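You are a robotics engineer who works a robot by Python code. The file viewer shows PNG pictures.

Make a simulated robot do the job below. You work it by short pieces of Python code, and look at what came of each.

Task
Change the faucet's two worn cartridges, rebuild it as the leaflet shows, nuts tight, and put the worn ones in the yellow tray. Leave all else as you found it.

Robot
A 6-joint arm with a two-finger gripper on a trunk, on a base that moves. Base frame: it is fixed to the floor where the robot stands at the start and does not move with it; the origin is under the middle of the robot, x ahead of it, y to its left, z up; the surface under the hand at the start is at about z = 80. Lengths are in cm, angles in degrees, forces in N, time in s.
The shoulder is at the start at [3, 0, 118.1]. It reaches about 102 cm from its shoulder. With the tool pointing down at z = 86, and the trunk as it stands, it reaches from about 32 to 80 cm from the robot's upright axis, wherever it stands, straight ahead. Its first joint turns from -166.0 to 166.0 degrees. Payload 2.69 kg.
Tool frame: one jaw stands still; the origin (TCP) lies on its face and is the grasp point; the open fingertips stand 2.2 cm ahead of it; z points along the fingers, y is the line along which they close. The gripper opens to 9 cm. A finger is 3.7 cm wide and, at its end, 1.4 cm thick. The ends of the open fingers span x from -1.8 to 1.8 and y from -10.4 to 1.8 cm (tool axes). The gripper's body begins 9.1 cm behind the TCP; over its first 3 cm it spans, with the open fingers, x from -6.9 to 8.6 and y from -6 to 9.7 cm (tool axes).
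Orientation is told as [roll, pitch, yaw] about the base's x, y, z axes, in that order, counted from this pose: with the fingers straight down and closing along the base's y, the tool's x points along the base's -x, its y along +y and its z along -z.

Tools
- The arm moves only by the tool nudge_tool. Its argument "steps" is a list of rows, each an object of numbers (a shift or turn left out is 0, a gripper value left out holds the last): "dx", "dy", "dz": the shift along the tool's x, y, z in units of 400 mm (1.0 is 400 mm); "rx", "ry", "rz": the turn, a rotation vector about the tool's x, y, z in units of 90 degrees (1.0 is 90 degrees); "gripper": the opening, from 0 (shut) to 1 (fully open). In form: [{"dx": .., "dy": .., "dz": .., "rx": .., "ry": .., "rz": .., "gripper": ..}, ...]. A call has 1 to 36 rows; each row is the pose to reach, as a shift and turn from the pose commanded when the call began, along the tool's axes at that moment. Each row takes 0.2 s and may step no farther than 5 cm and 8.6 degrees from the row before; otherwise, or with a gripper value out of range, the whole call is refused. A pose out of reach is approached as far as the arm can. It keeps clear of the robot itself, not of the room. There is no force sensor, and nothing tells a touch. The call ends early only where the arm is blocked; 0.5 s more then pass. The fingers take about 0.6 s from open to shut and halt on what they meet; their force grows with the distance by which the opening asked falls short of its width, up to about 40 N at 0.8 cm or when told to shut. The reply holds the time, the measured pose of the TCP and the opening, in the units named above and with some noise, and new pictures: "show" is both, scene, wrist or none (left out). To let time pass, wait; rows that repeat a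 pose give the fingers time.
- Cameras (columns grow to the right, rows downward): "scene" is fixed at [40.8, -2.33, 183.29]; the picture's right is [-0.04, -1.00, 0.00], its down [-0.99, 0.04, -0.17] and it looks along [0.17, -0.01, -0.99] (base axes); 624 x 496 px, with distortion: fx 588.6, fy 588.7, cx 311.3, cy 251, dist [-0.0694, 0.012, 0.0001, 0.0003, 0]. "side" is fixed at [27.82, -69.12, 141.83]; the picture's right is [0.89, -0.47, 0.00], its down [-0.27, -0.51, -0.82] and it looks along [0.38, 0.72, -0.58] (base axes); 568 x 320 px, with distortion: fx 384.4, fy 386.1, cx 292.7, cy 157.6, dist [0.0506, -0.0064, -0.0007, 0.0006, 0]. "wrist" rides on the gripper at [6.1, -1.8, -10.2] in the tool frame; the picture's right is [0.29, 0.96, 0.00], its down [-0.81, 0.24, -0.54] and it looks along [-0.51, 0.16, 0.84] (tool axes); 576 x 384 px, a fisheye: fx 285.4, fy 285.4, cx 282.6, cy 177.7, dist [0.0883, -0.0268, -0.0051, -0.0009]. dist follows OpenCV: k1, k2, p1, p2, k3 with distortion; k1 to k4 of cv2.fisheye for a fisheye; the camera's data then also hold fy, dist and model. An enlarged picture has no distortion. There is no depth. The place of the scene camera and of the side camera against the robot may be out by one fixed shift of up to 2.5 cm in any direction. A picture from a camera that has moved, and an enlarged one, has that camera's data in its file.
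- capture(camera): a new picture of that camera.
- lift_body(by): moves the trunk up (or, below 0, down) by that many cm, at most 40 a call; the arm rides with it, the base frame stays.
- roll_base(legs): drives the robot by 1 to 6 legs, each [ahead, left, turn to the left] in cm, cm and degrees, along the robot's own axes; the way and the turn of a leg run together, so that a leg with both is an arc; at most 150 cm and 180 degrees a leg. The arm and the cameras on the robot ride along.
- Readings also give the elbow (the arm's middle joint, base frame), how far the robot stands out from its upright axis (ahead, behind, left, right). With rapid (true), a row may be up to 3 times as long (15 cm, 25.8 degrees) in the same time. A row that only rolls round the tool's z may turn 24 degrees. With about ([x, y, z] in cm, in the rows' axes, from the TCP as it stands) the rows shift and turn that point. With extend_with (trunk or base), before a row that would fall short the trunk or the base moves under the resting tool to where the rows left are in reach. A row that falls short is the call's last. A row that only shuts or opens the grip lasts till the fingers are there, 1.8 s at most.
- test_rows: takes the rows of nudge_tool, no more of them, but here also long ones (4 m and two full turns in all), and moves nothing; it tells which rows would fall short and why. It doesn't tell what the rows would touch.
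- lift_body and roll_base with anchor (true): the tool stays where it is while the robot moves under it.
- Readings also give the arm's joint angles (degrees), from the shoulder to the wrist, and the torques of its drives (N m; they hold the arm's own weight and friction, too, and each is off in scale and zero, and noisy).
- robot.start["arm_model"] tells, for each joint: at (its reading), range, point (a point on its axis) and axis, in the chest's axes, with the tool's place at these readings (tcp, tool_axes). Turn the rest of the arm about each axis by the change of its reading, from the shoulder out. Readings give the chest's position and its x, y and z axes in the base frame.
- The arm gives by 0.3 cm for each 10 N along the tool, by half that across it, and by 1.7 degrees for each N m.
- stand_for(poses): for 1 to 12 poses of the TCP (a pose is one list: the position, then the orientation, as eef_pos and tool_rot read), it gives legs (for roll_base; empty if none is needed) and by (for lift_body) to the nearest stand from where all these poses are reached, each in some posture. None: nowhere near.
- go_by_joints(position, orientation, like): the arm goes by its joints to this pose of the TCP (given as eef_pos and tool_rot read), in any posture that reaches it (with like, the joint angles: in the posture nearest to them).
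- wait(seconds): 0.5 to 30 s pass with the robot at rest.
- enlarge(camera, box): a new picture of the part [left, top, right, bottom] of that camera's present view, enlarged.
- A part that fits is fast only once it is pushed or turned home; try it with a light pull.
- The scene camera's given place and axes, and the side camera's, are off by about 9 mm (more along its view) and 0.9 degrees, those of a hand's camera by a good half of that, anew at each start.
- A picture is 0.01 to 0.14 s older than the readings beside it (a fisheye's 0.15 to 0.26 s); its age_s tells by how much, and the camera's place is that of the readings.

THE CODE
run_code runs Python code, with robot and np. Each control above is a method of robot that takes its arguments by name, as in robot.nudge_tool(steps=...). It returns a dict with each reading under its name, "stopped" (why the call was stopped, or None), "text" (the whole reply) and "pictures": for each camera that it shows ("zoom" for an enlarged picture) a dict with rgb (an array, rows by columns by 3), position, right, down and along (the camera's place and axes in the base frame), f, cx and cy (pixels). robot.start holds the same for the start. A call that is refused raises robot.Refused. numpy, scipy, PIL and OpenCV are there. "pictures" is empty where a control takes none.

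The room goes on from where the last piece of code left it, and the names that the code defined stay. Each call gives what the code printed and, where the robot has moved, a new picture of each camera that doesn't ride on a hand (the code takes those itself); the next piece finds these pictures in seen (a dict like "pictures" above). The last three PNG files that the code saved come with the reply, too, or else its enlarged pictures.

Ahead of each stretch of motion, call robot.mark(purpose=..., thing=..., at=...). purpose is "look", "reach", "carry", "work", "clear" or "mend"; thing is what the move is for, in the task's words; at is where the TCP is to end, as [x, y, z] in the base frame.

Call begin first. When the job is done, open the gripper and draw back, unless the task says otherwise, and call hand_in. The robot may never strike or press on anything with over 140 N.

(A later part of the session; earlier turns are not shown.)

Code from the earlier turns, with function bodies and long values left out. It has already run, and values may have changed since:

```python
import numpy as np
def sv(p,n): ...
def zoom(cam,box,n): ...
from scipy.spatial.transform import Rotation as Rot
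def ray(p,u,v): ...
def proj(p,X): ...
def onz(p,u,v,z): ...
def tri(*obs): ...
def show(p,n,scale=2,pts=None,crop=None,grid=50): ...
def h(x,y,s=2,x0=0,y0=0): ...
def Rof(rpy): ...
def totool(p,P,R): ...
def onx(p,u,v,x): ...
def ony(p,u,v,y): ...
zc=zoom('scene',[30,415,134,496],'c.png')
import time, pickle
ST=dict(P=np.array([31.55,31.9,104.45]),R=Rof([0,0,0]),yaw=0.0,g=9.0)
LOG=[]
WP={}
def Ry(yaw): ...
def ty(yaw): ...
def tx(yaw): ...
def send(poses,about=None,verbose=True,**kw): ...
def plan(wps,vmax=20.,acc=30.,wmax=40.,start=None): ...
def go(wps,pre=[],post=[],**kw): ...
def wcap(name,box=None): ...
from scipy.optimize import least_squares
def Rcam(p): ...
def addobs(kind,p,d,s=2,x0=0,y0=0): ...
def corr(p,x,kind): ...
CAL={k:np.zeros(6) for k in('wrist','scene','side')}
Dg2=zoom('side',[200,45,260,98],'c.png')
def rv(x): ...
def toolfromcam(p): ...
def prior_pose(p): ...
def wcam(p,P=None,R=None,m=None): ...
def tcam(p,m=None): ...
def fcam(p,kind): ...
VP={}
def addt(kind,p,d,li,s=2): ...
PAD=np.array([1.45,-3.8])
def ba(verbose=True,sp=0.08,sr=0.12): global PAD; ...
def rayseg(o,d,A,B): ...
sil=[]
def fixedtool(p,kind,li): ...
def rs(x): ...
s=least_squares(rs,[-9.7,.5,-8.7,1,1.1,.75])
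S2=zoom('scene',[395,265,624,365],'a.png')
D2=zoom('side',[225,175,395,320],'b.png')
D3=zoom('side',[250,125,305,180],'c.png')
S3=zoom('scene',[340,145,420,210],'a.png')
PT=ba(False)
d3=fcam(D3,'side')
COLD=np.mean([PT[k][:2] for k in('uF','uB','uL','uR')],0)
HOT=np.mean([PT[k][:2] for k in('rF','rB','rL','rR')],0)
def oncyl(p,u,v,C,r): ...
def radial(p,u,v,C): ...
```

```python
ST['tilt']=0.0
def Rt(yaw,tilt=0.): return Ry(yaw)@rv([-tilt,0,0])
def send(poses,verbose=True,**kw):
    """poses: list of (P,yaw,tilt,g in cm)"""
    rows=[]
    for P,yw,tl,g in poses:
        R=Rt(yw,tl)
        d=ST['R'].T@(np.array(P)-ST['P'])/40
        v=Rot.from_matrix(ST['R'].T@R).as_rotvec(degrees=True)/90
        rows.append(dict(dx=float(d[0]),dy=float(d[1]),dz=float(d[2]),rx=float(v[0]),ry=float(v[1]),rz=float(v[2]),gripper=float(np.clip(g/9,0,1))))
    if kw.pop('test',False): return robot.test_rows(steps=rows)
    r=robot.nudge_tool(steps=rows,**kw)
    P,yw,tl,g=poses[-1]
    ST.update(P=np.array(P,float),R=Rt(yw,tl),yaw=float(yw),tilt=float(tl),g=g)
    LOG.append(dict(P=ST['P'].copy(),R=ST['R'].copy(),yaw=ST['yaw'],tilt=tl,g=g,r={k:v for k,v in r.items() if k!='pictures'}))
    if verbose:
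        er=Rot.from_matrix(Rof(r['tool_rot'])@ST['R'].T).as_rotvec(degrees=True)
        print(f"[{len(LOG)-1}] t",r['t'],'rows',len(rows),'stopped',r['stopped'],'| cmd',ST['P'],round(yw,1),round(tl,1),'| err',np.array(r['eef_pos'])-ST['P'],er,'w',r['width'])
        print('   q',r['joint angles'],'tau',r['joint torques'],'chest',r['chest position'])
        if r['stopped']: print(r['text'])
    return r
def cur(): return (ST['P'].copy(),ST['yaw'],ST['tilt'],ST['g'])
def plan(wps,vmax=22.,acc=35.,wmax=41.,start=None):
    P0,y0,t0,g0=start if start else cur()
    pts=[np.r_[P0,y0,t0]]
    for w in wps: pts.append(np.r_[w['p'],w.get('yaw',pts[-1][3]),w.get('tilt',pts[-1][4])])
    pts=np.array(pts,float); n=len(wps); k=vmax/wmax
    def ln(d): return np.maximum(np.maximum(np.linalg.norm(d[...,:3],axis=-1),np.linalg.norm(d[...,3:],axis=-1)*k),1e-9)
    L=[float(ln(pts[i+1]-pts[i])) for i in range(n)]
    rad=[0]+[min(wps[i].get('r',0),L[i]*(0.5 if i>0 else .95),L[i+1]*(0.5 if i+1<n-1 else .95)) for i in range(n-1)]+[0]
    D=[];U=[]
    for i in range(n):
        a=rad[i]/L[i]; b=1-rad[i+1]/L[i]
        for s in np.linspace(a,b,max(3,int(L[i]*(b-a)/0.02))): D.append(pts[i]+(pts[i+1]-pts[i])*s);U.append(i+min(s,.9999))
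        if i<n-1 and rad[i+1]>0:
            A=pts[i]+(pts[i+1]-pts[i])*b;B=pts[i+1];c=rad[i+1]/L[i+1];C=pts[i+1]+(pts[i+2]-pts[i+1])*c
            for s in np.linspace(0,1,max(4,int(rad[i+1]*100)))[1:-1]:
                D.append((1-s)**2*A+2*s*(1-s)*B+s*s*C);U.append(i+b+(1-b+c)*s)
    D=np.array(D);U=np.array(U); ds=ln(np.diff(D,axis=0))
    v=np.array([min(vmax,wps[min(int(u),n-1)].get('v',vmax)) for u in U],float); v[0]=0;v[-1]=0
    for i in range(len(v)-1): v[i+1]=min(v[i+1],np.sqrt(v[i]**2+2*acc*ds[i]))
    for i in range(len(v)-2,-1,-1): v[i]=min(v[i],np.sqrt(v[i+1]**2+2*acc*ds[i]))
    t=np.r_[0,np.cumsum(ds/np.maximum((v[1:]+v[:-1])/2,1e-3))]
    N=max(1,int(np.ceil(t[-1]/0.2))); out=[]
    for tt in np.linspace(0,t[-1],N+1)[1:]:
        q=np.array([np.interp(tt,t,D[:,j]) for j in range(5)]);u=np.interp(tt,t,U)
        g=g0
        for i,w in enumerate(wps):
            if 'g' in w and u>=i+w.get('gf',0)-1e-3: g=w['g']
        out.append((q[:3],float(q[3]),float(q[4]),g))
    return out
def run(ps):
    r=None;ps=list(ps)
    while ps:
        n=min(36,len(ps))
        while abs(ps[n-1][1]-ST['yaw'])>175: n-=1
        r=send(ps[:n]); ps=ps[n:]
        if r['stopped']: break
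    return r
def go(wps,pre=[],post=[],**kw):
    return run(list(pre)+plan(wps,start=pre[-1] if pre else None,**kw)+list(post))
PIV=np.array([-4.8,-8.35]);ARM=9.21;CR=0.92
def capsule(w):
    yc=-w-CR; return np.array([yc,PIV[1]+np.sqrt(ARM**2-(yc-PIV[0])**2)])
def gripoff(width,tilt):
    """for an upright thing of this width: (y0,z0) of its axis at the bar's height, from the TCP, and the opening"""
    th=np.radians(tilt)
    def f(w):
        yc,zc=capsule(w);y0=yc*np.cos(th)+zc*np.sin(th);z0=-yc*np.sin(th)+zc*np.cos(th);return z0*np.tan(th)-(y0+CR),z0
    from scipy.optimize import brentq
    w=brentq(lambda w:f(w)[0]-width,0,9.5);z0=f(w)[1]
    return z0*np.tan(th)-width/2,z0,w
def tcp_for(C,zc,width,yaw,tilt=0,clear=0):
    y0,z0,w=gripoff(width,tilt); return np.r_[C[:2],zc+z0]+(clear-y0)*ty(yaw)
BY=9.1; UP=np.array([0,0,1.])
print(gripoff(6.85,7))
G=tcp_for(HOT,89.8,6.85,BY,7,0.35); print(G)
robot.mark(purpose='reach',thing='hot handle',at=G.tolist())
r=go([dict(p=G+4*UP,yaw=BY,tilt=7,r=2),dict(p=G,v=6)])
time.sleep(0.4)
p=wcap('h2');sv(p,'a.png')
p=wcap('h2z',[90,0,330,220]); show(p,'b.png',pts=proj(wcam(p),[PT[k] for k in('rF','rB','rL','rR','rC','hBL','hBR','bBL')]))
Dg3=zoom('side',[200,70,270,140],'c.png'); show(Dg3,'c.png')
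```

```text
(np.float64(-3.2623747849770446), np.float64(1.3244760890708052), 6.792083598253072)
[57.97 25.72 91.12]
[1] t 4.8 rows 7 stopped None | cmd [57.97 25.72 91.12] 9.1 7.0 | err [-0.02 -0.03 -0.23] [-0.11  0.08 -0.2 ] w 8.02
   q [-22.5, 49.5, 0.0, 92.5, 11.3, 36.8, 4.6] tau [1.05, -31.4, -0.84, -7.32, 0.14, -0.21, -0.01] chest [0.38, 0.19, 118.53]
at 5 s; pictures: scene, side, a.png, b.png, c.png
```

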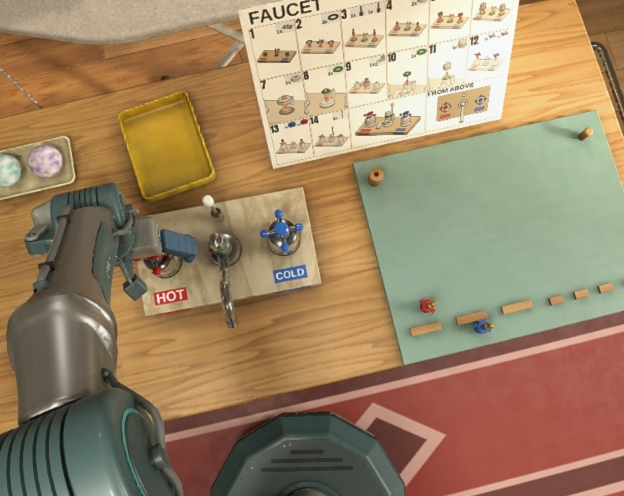

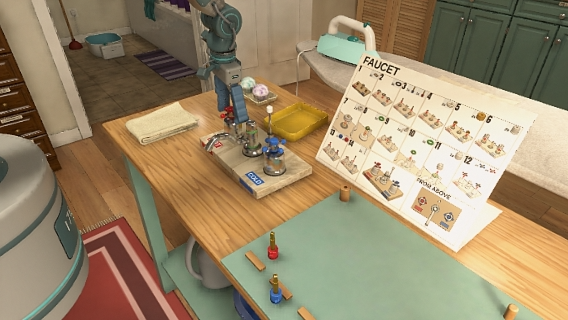

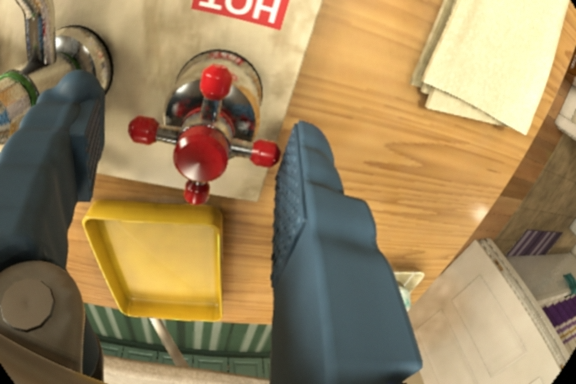

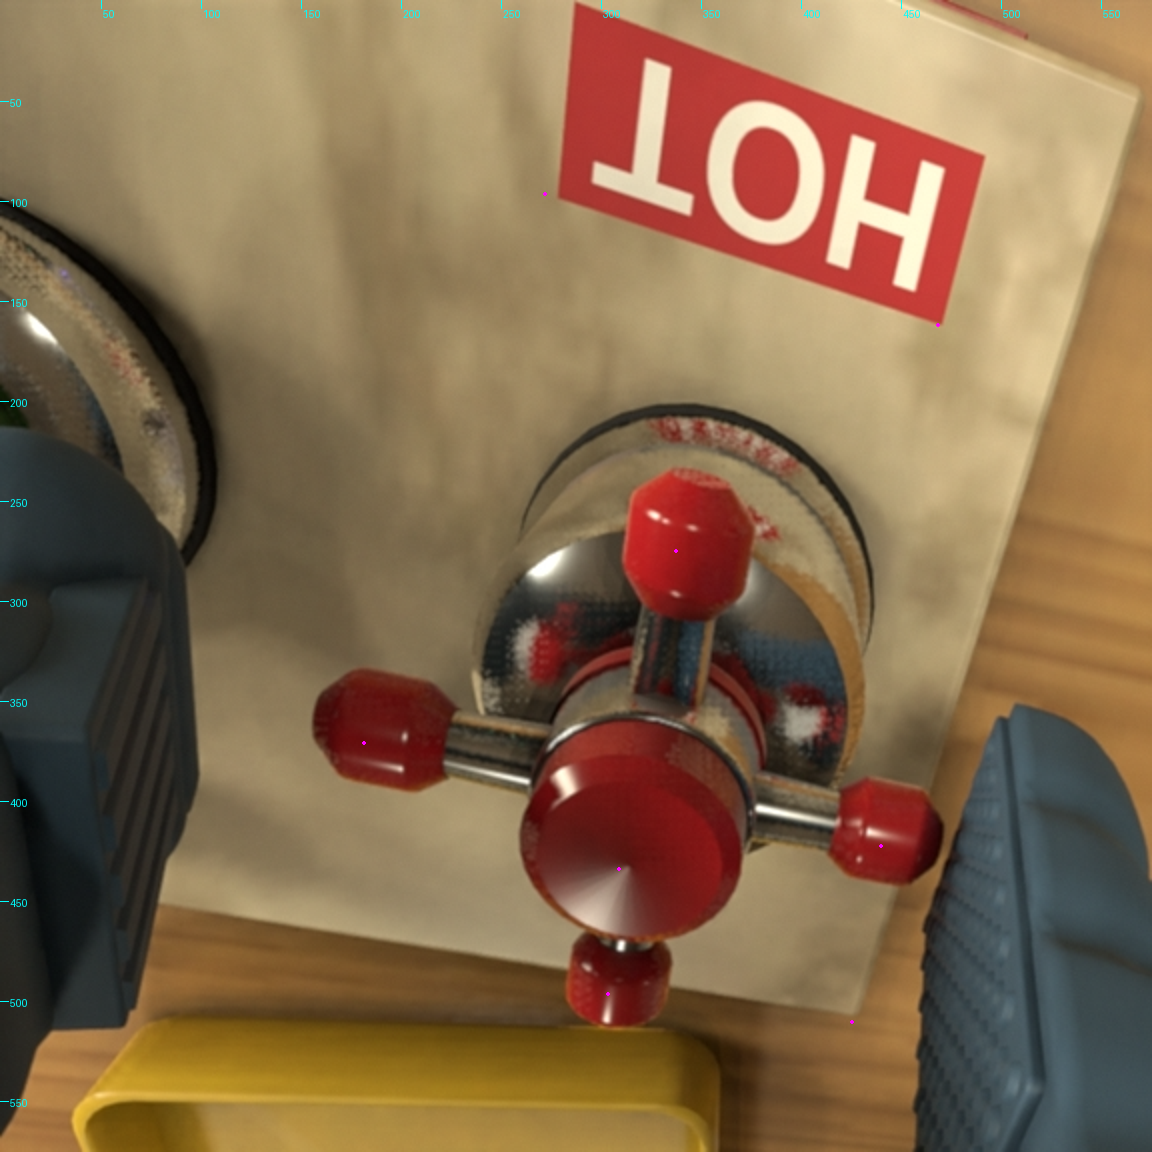

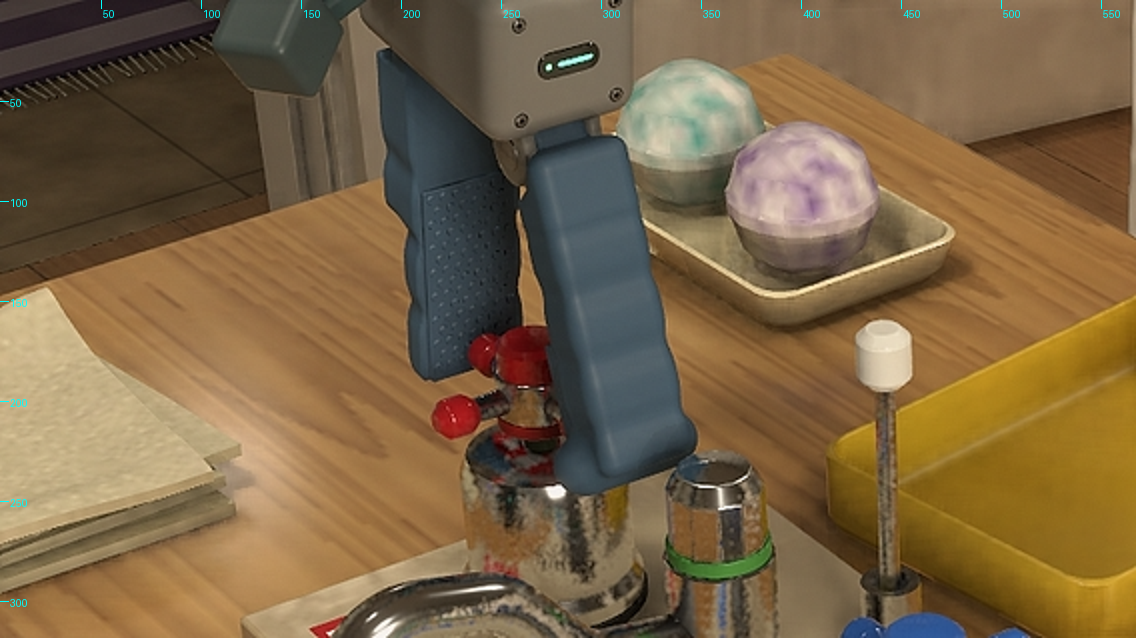

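```python
addobs('wrist',WP['h2z'],dict(hFR=(575,2),hFL=(985,156),hBL=(942,324),hBR=(559,198),bFL=(1138,97),bBL=(856,1013),rF=(688,544),rR=(385,730),rL=(887,831),rC=(626,856)))
addt('side',Dg3,dict(NT=(433,380),NR=(425,190)),1)
addobs('side',Dg3,dict(rF=(456,416),knob=(884,330),sp=(716,468)))
PT=ba(False);print(CAL,PAD)
for k in('rF','rB','rL','rR','rC','uF','uB','uL','uR','hBL','cBL'):print(k,PT[k])
def cmp(li,p):
    L=LOG[li];P,R=VP[li];P1,R1=toolfromcam(p)
    f=lambda R_:Rot.from_matrix(R_@L['R'].T).as_rotvec(degrees=True)
    print(li,'fit-cmd',P-L['P'],f(R),'pic-cmd',P1-L['P'],f(R1),'read-cmd',np.array(L['r']['eef_pos'])-L['P'],f(Rof(L['r']['tool_rot'])))
cmp(0,WP['h1']);cmp(1,WP['h2'])
HOT=np.mean([PT[k][:2] for k in('rF','rB','rL','rR')],0);COLD=np.mean([PT[k][:2] for k in('uF','uB','uL','uR')],0);print(HOT,COLD)
P,R=VP[1]; zh=np.mean([PT[k][2] for k in('rF','rB','rL','rR')])
print('handle centre from TCP (untilted axes)',Ry(BY).T@(np.r_[HOT,zh]-P))
pw=wcam(WP['h2z'])
e1=onz(pw,*h(313,722),zh);e2=onz(pw,*h(944,836),zh);print(e1,e2,np.linalg.norm(e1-e2),Ry(BY).T@(e2-P))
```

```text
{'wrist': array([-0.12, -0.08,  0.08,  0.16,  0.02, -0.24]), 'scene': array([ 1.71, -0.07, -3.25,  0.29, -0.3 , -0.6 ]), 'side': array([ 0.75,  0.29, -1.17,  0.4 ,  0.61,  0.07])} [ 1.52 -4.51]
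rF [55.82 21.72 89.6 ]
rB [61.28 22.63 89.65]
rL [58.05 24.9  89.67]
rR [58.94 19.44 89.67]
rC [58.53 22.15 91.21]
uF [59.09  1.65 89.57]
uB [64.53  2.51 89.58]
uL [61.33  4.81 89.62]
uR [62.22 -0.63 89.58]
hBL [53.24 24.18 82.29]
cBL [56.49  4.07 82.29]
0 fit-cmd [ 0.19 -0.13 -0.22] [-0.03 -0.09 -0.19] pic-cmd [ 0.14 -0.14 -0.14] [-0.02 -0.04 -0.15] read-cmd [ 0.13 -0.2  -0.14] [-0.18 -0.13 -0.2 ]
1 fit-cmd [ 0.01 -0.09 -0.03] [-0.18  0.13 -0.23] pic-cmd [ 0.   -0.07 -0.19] [-0.12  0.09 -0.23] read-cmd [-0.02 -0.03 -0.23] [-0.11  0.08 -0.2 ]
[58.52 22.17] [61.79  2.09]
handle centre from TCP (untilted axes) [ 0.02 -3.5   1.45]
[59.13 18.77 89.65] [57.84 25.56 89.65] 6.907654613399663 [ 0.16 -0.05  1.45]
at 5 s; pictures: none, as the robot has not moved
```

```python
def closing(dP,g1,g2,hold=2):
    P,yw,tl,g=cur()
    return [(P+dP*.5,yw,tl,g1),(P+dP,yw,tl,g1),(P+dP,yw,tl,g2)]+[(P+dP,yw,tl,g2)]*hold
GH=ST['P']-0.3*ty(BY)
robot.mark(purpose='work',thing='hot handle',at=(GH+3*UP).tolist())
r=run(closing(-0.3*ty(BY),7.0,5.7))
p=wcap('h3z',[90,0,330,220]); show(p,'a.png',1.5)
r=go([dict(p=GH+3*UP,v=3)])
time.sleep(0.3)
p=wcap('h4z',[90,0,330,220]); show(p,'b.png',1.5)
Dg4=zoom('side',[200,70,270,140],'c.png'); show(Dg4,'c.png')
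```

```text
[2] t 6.2 rows 5 stopped None | cmd [58.02 25.43 91.12] 9.1 7.0 | err [ 0.05  0.13 -0.1 ] [-0.23  0.17 -0.2 ] w 6.59
   q [-22.2, 49.5, 0.0, 92.4, 11.1, 37.0, 4.5] tau [0.93, -31.67, -0.85, -7.49, 0.16, -0.21, -0.09] chest [0.37, 0.19, 118.53]
[3] t 7.8 rows 6 stopped None | cmd [58.02 25.43 94.12] 9.1 7.0 | err [-0.1  -0.1  -0.03] [-0.23  0.17 -0.2 ] w 6.59
   q [-22.1, 46.3, 0.0, 93.0, 10.5, 39.7, 5.2] tau [0.74, -30.46, -0.96, -8.36, 0.1, -0.07, 0.06] chest [0.35, 0.17, 118.53]
at 8 s; pictures: scene, side, a.png, b.png, c.png
```

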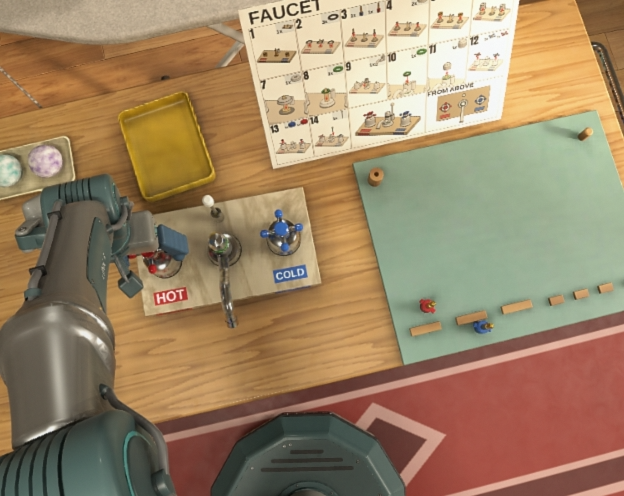

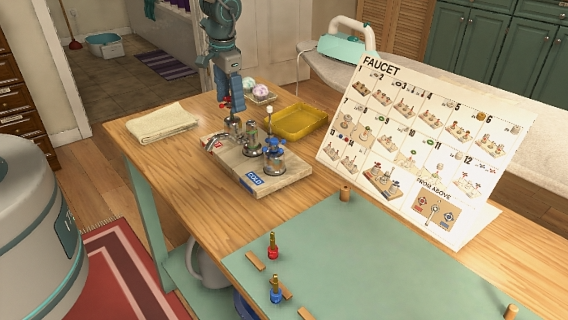

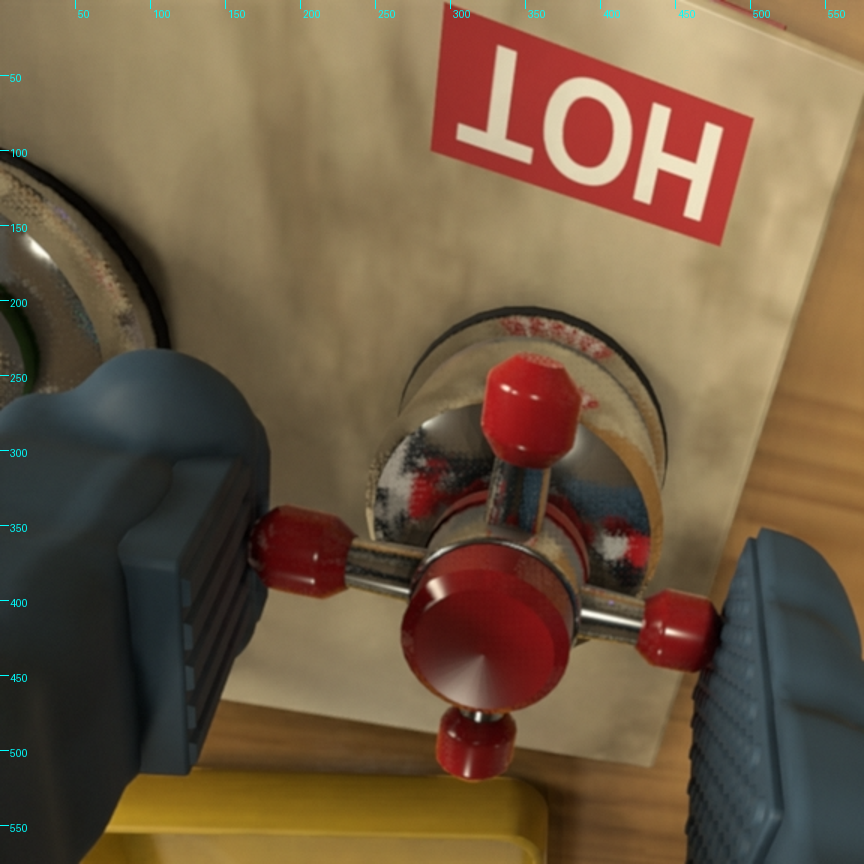

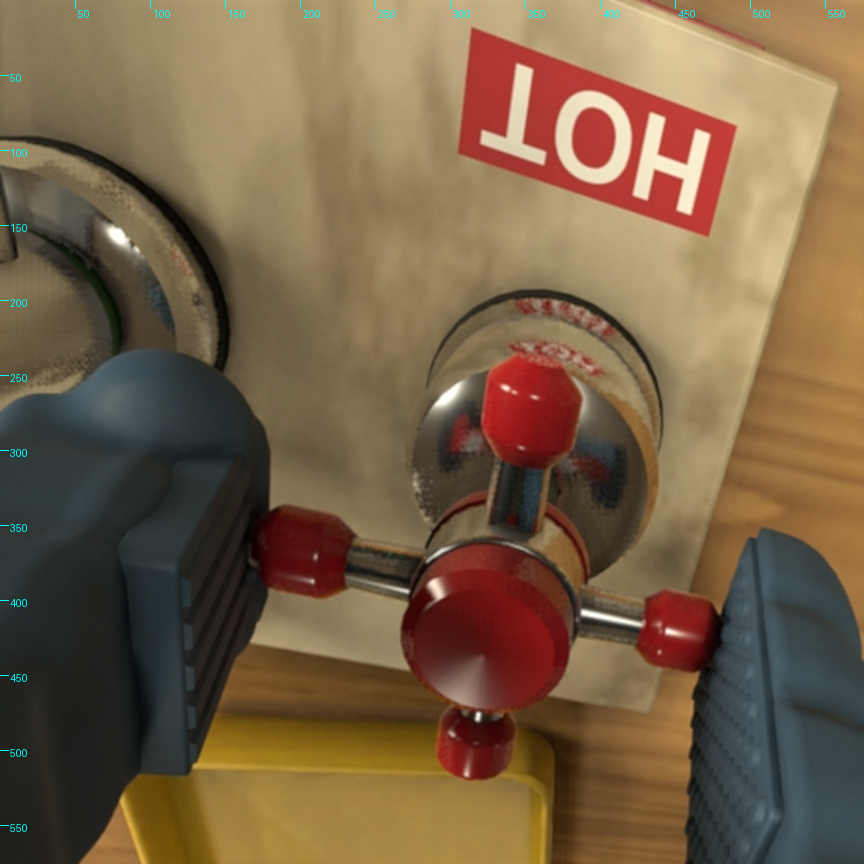

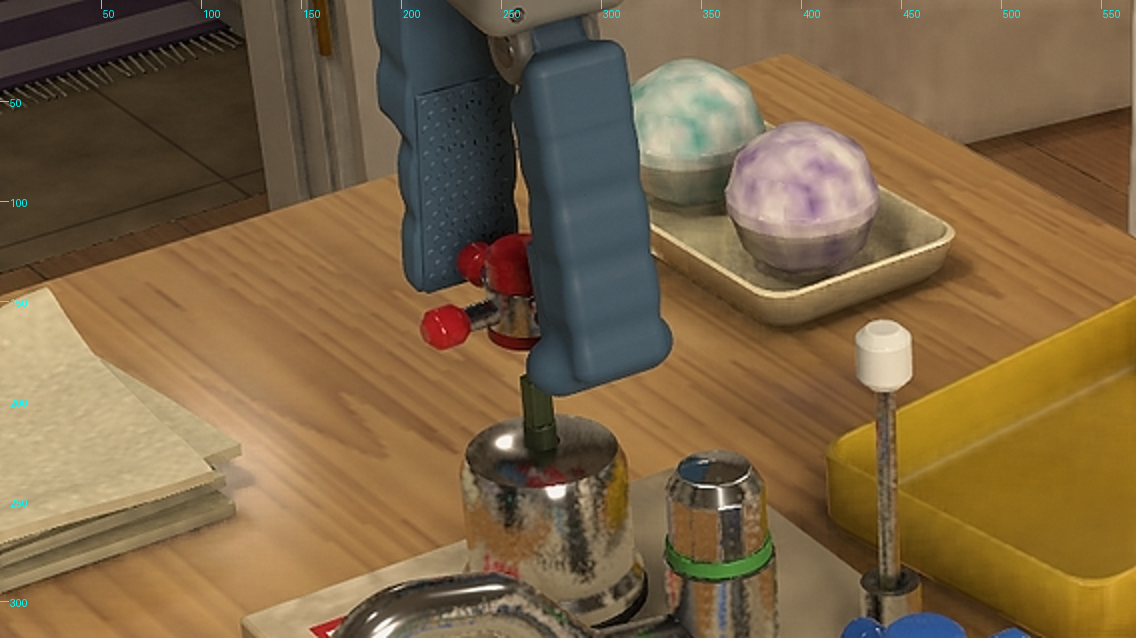

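```python
MO=np.array([40.36,-17.37]);MR=np.array([0.205,-0.979]);MB=np.array([0.979,0.205])
def mat(r,b): return MO+MR*r+MB*b
MATZ=80.62
PARK=dict(hh=mat(8.5,24.5),ch=mat(21,24.5),hc=mat(7.5,16.5),cc=mat(19.5,16.5),hn=mat(14,10),cn=mat(23,10))
print(PARK)
offH=GH-np.r_[HOT,88.5]   # TCP from the hub's underside
T=np.r_[PARK['hh'],MATZ]+offH
robot.mark(purpose='carry',thing='hot handle',at=T.tolist())
r=go([dict(p=np.r_[GH[:2],99.5],r=4),dict(p=np.r_[T[:2]+[-1.5,7],99.5],r=8),dict(p=T+5*UP,r=4),dict(p=T+1.2*UP,v=8)])
time.sleep(0.3)
p=wcap('m1');sv(p,'a.png')
p=wcap('m1z',[60,0,400,260]); show(p,'b.png')
Dg5=zoom('side',[305,150,415,250],'c.png'); show(Dg5,'c.png')
```

```text
{'hh': array([ 66.09, -20.67]), 'ch': array([ 68.65, -32.91]), 'hc': array([ 58.05, -21.33]), 'cc': array([ 60.51, -33.08]), 'hn': array([ 53.02, -29.03]), 'cn': array([ 54.87, -37.84])}
[4] t 12.4 rows 18 stopped None | cmd [ 65.59 -17.42  84.44] 9.1 7.0 | err [-0.05  0.05  0.01] [-0.15  0.28 -0.1 ] w 6.59
   q [17.7, 62.9, 0.0, 75.3, 8.6, 45.2, -32.8] tau [0.83, -35.53, -1.08, -7.84, 0.15, -0.08, 0.03] chest [0.47, -0.15, 118.57]
at 12 s; pictures: scene, side, a.png, b.png, c.png
```

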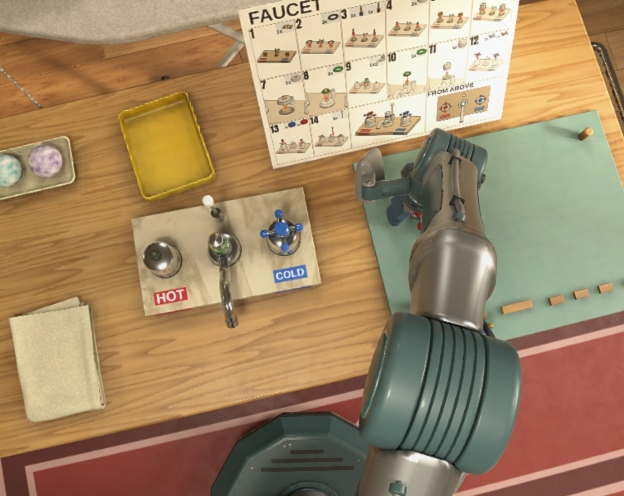

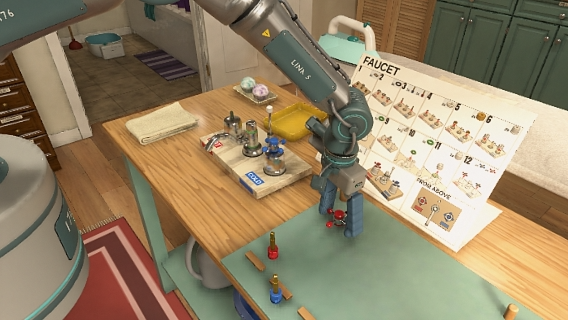

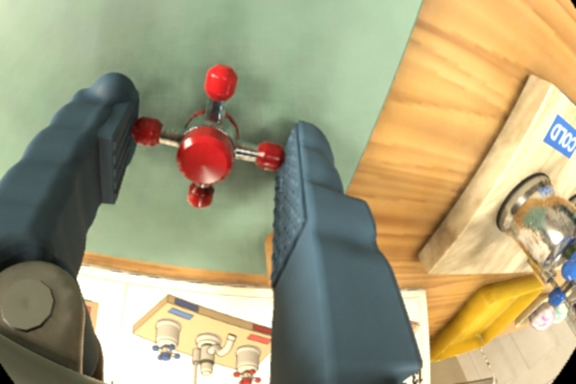

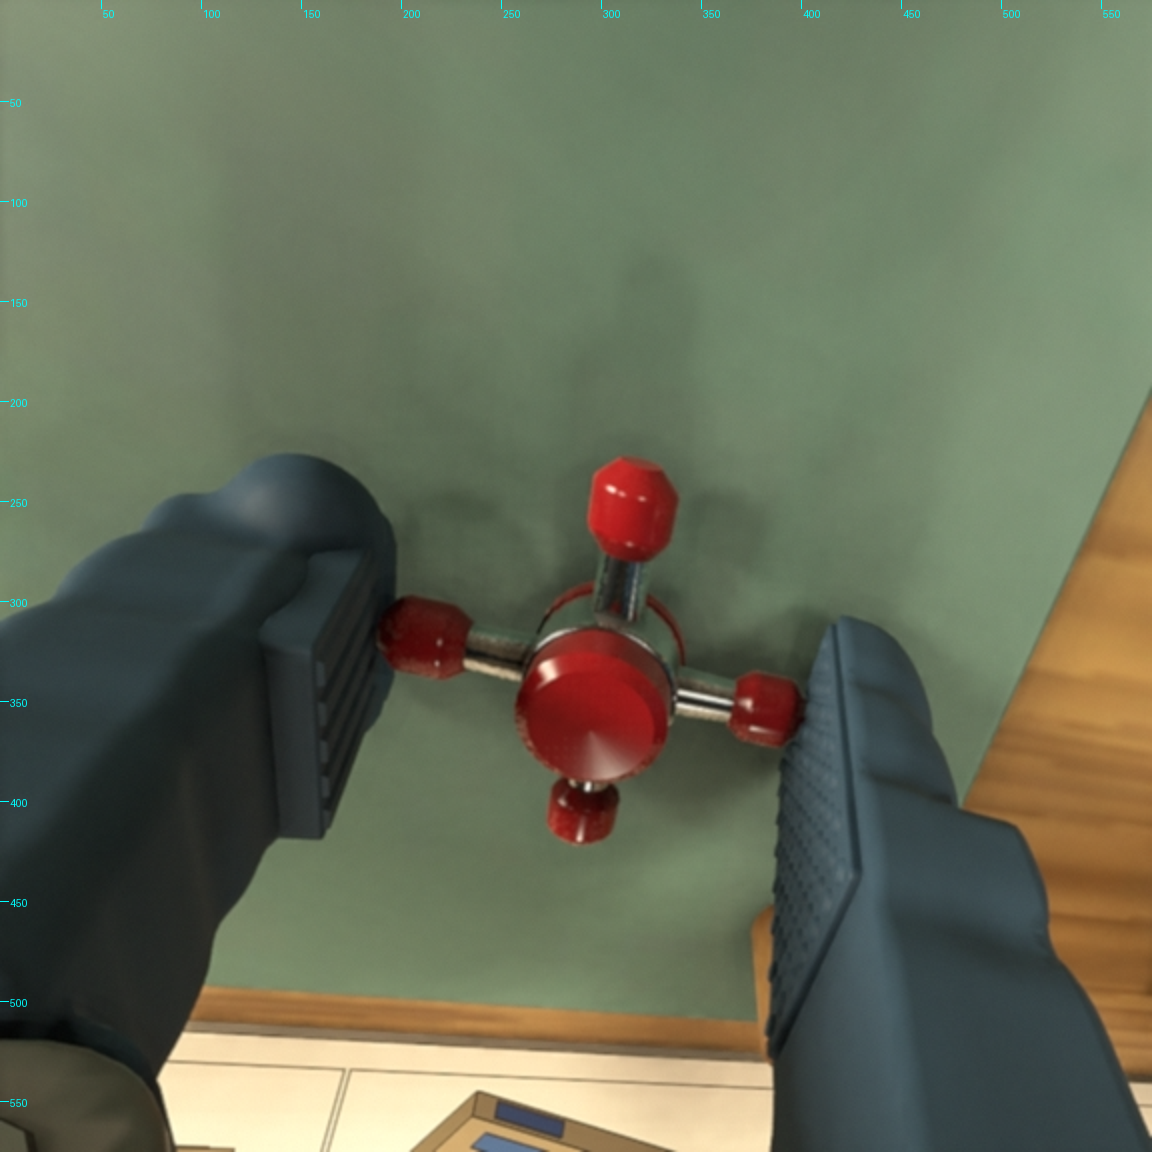

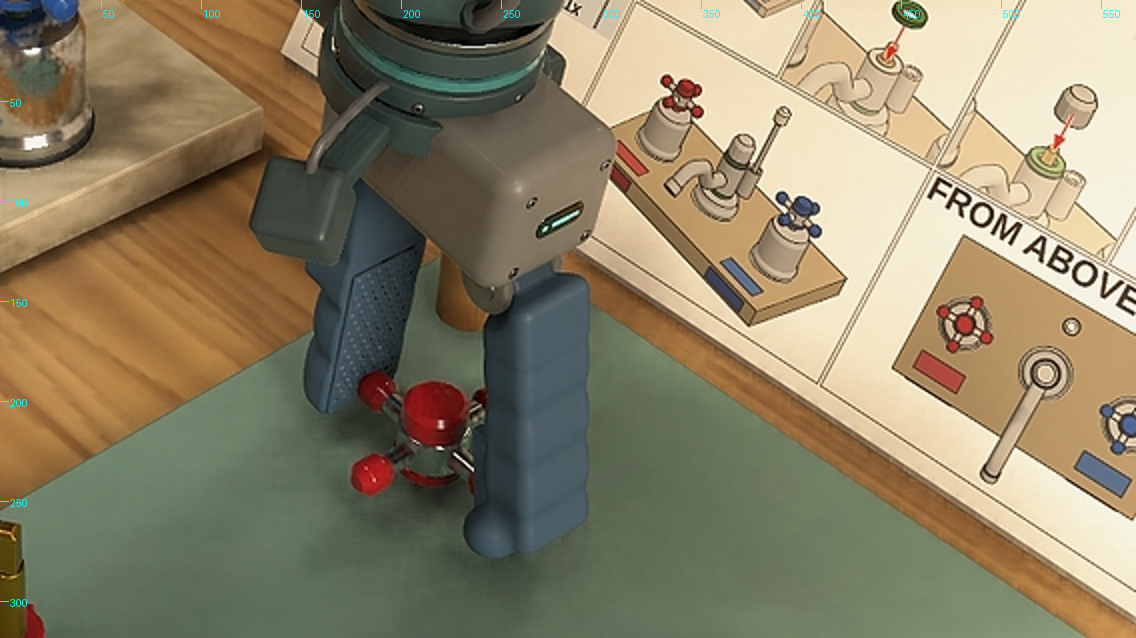

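```python
p=wcap('m1r',[340,0,576,280]); show(p,'a.png')
S4=zoom('scene',[340,140,440,370],'b.png'); show(S4,'b.png')
Dg6=zoom('side',[290,100,380,180],'c.png'); show(Dg6,'c.png')
```

```text
at 12 s; pictures: a.png, b.png, c.png
```

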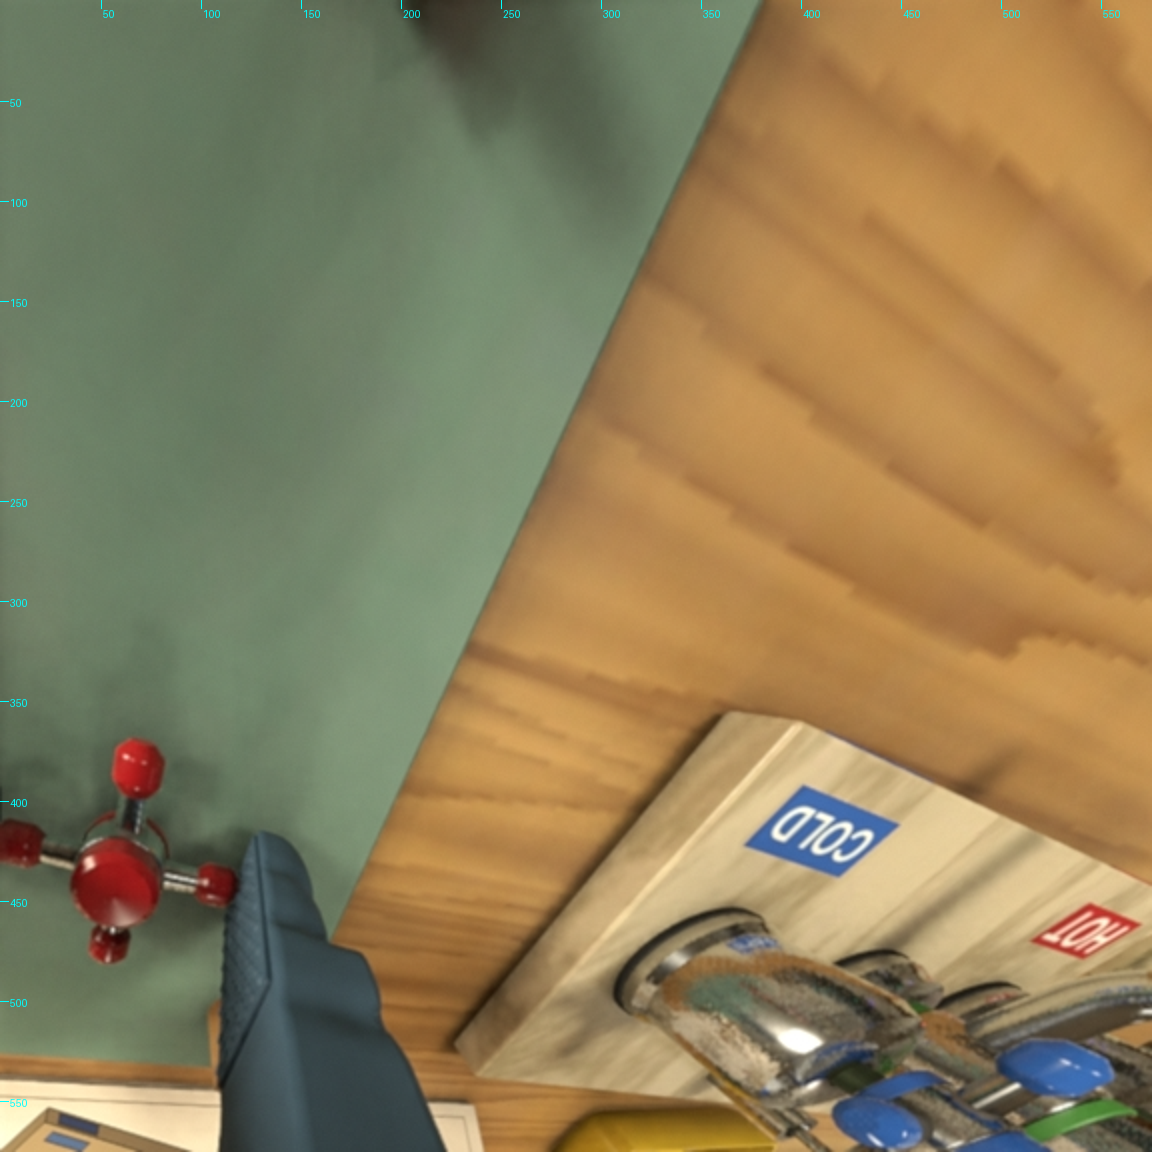

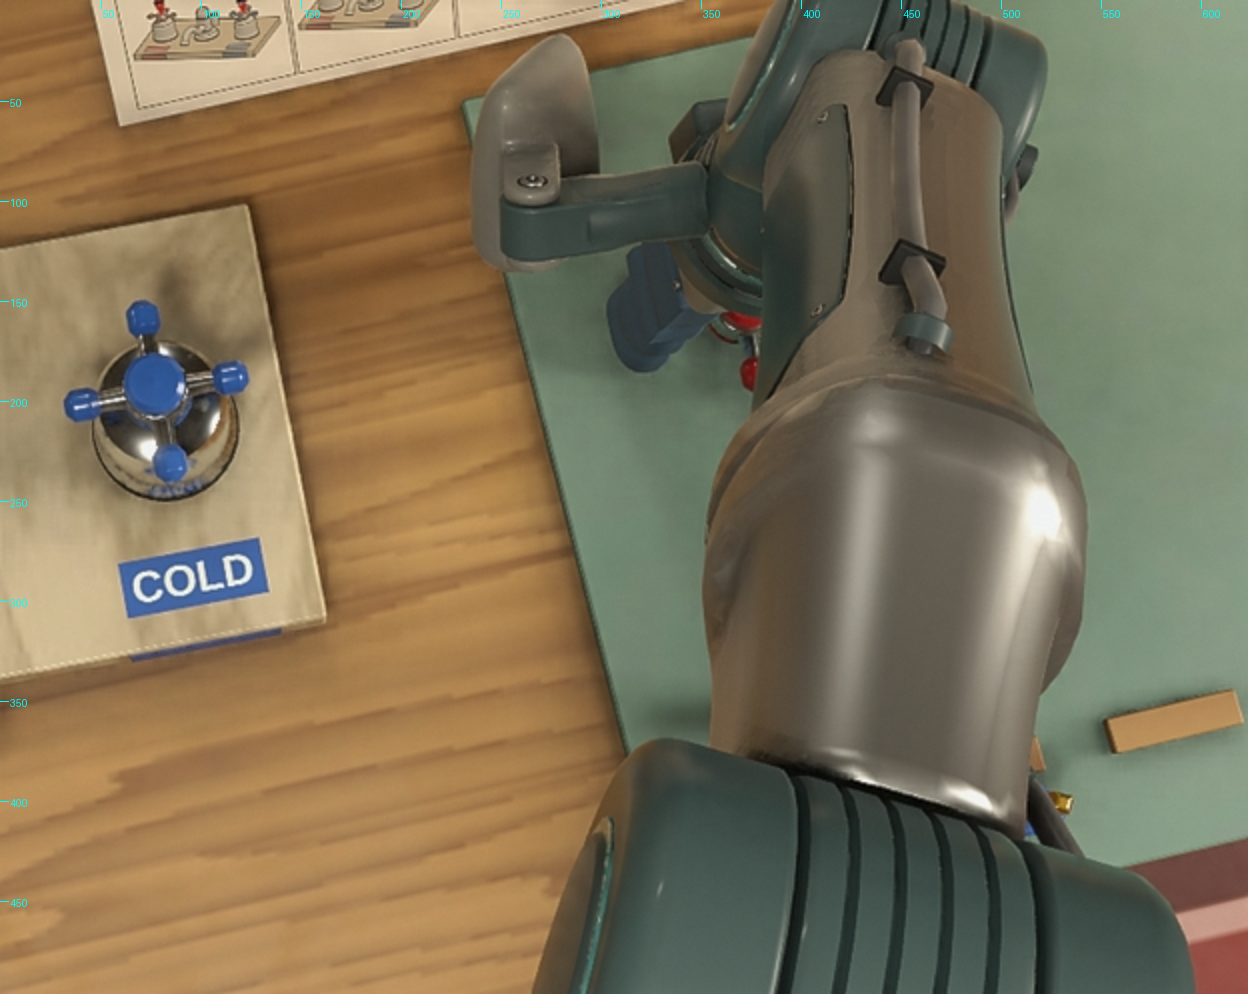

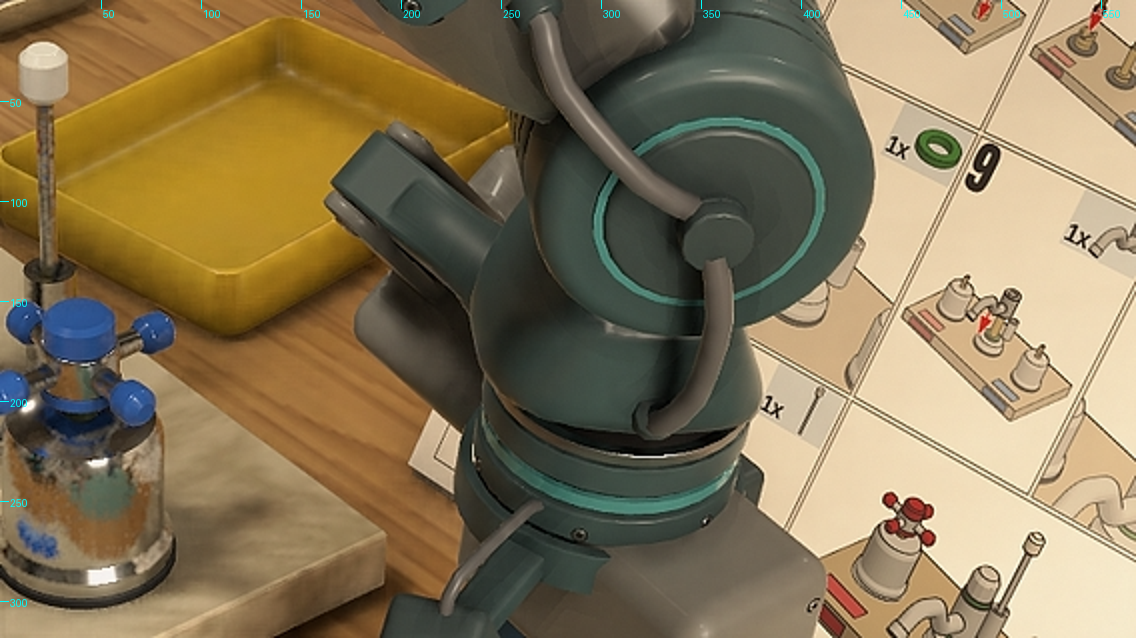

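```python
addobs('wrist',WP['m1r'],dict(bFR=(798,724),bBR=(479,1074),cFR=(803,785),cFL=(899,824),cBL=(839,877),cBR=(746,846),hFR=(1092,903),hFL=(1140,924),hBL=(1083,959),hBR=(1031,938)))
addt('side',Dg5,dict(NT=(328,414),NR=(355,282)),4)
addobs('wrist',WP['h3z'],dict(hFR=(444,2),hFL=(754,118),hBL=(720,245),hBR=(431,150),bBL=(654,766),rF=(532,410),rR=(303,552),rL=(680,630)),s=1.5)
addobs('wrist',WP['h4z'],dict(hFR=(471,27),hFL=(737,127),hBL=(709,237),hBR=(458,153),bBL=(648,711),bFL=(838,85)),s=1.5)
PT=ba(False);print(CAL,PAD)
for k in('rF','rB','rL','rR','uF','uB','uL','uR','hBL','cBL','matFL','l1FL','l3FL','nRed','nBlue'):print(k,PT[k])
for li,n in((0,'h1'),(1,'h2'),(2,'h3z'),(3,'h4z'),(4,'m1')):cmp(li,WP[n])
pw=wcam(WP['m1r']);s4=fcam(S4,'scene');d2=fcam(D2,'side')
for z in(80.2,80.4,80.6,80.8):
    A=onz(s4,*h(629,750),z);B=onz(s4,*h(466,103),z);u=(B-A)/np.linalg.norm(B-A);nrm=np.cross(u,UP)
    print(z,[(round(float((onz(pw,*h(*q),z)-A)@nrm),2)) for q in((762,0),(335,935))],[(round(float((onz(d2,*h(*q),z)-A)@nrm),2)) for q in((173,373),(700,68))])
print('table',onz(pw,*h(725,714),80)[:2], radial(pw,*h(725,714),PT['bFR'][:2]),radial(pw,*h(455,1045),PT['bBR'][:2]))
```

```text
{'wrist': array([-0.15, -0.06,  0.13,  0.17, -0.08, -0.38]), 'scene': array([ 1.84,  0.11, -3.32,  0.27, -0.25, -0.78]), 'side': array([ 1.05,  0.54, -0.96,  0.3 ,  0.51, -0.08])} [ 1.51 -4.49]
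rF [55.8  21.75 89.72]
rB [61.25 22.67 89.78]
rL [58.03 24.92 89.79]
rR [58.92 19.49 89.8 ]
uF [59.12  1.74 89.73]
uB [64.55  2.61 89.74]
uL [61.34  4.9  89.77]
uR [62.26 -0.52 89.75]
hBL [53.23 24.19 82.46]
cBL [56.52  4.14 82.46]
matFL [ 40.46 -17.34  80.77]
l1FL [ 45.09 -18.79  81.61]
l3FL [ 48.35 -34.42  81.49]
nRed [ 50.   -21.45  87.35]
nBlue [ 46.22 -30.41  87.43]
0 fit-cmd [ 0.15 -0.09 -0.12] [ 0.01 -0.05 -0.13] pic-cmd [ 0.14 -0.14 -0.14] [-0.02 -0.04 -0.15] read-cmd [ 0.13 -0.2  -0.14] [-0.18 -0.13 -0.2 ]
1 fit-cmd [-0.03 -0.06  0.11] [-0.15  0.15 -0.2 ] pic-cmd [ 0.   -0.07 -0.19] [-0.12  0.09 -0.23] read-cmd [-0.02 -0.03 -0.23] [-0.11  0.08 -0.2 ]
2 fit-cmd [ 0.03  0.02 -0.08] [-0.34  0.23 -0.29] pic-cmd [ 0.05  0.05 -0.09] [-0.24  0.22 -0.24] read-cmd [ 0.05  0.13 -0.1 ] [-0.23  0.17 -0.2 ]
3 fit-cmd [-0.03 -0.09 -0.2 ] [-0.16  0.18 -0.19] pic-cmd [-0.2  -0.13 -0.02] [-0.12  0.31 -0.25] read-cmd [-0.1  -0.1  -0.03] [-0.23  0.17 -0.2 ]
4 fit-cmd [-0.04  0.04 -0.04] [-0.16  0.22 -0.25] pic-cmd [ 0.01  0.02 -0.02] [-0.1   0.18 -0.21] read-cmd [-0.05  0.05  0.01] [-0.15  0.28 -0.1 ]
80.2 [-0.45, -0.55] [-0.54, -0.61]
80.4 [-0.31, -0.4] [-0.35, -0.42]
80.6 [-0.16, -0.25] [-0.16, -0.24]
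80.8 [-0.02, -0.11] [0.03, -0.05]
table [54.23 -3.5 ] (np.float64(0.0417822500435785), np.float64(80.28548022472107)) (np.float64(0.12207932432111192), np.float64(80.48048920569533))
at 12 s; pictures: none, as the robot has not moved
```

```python
MATZ=80.8
HOT=np.mean([PT[k][:2] for k in('rF','rB','rL','rR')],0);COLD=np.mean([PT[k][:2] for k in('uF','uB','uL','uR')],0)
T=ST['P']-1.25*UP; PUT={'hh':T.copy()}; GRIP={'hh':GH.copy()}
r=go([dict(p=T,v=3)])
p=wcap('m2z',[90,0,330,220]); show(p,'a.png',1.5)
def opening(dP,g1,g2):
    P,yw,tl,g=cur()
    return [(P,yw,tl,g1),(P,yw,tl,g1),(P+dP*.5,yw,tl,g2),(P+dP,yw,tl,g2)]
robot.mark(purpose='clear',thing='hot handle',at=(T+5*UP).tolist())
G=GH+np.r_[COLD-HOT,0]+0.35*ty(BY)
r=go([dict(p=T+0.35*ty(BY)+4*UP,v=10)],pre=opening(0.35*ty(BY),7.2,8.0))
p=wcap('m3z',[90,0,330,220]); show(p,'b.png',1.5)
robot.mark(purpose='reach',thing='cold handle',at=G.tolist())
r=go([dict(p=np.r_[ST['P'][:2],97],r=5),dict(p=np.r_[G[:2],97],r=3),dict(p=G+2*UP),dict(p=G,v=6)])
time.sleep(0.3)
p=wcap('c1z',[90,0,330,220]); show(p,'c.png')
```

```text
[5] t 13.3 rows 3 stopped None | cmd [ 65.59 -17.42  83.19] 9.1 7.0 | err [ 0.09 -0.03  0.03] [-0.23  0.17 -0.3 ] w 6.59
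   q [17.7, 64.2, 0.0, 74.6, 8.6, 44.6, -32.8] tau [0.67, -34.24, -1.0, -7.1, 0.27, -0.01, -0.16] chest [0.46, -0.15, 118.57]
[6] t 15.6 rows 8 stopped None | cmd [ 65.53 -17.07  87.19] 9.1 7.0 | err [-0.17 -0.13 -0.08] [-0.13  0.18 -0.3 ] w 8.02
   q [17.6, 59.9, 0.0, 76.7, 8.4, 46.7, -32.4] tau [0.99, -33.47, -0.72, -8.28, 0.09, -0.02, 0.01] chest [0.46, -0.15, 118.57]
[7] t 19.1 rows 13 stopped None | cmd [61.28  5.75 91.12] 9.1 7.0 | err [ 0.35 -0.03 -0.16] [-0.15  0.28 -0.3 ] w 8.02
   q [-2.8, 48.8, 0.0, 94.2, 11.0, 38.4, -14.8] tau [0.62, -31.44, -1.14, -7.06, 0.22, -0.07, -0.04] chest [0.44, -0.02, 118.59]
at 19 s; pictures: scene, side, a.png, b.png, c.png
```

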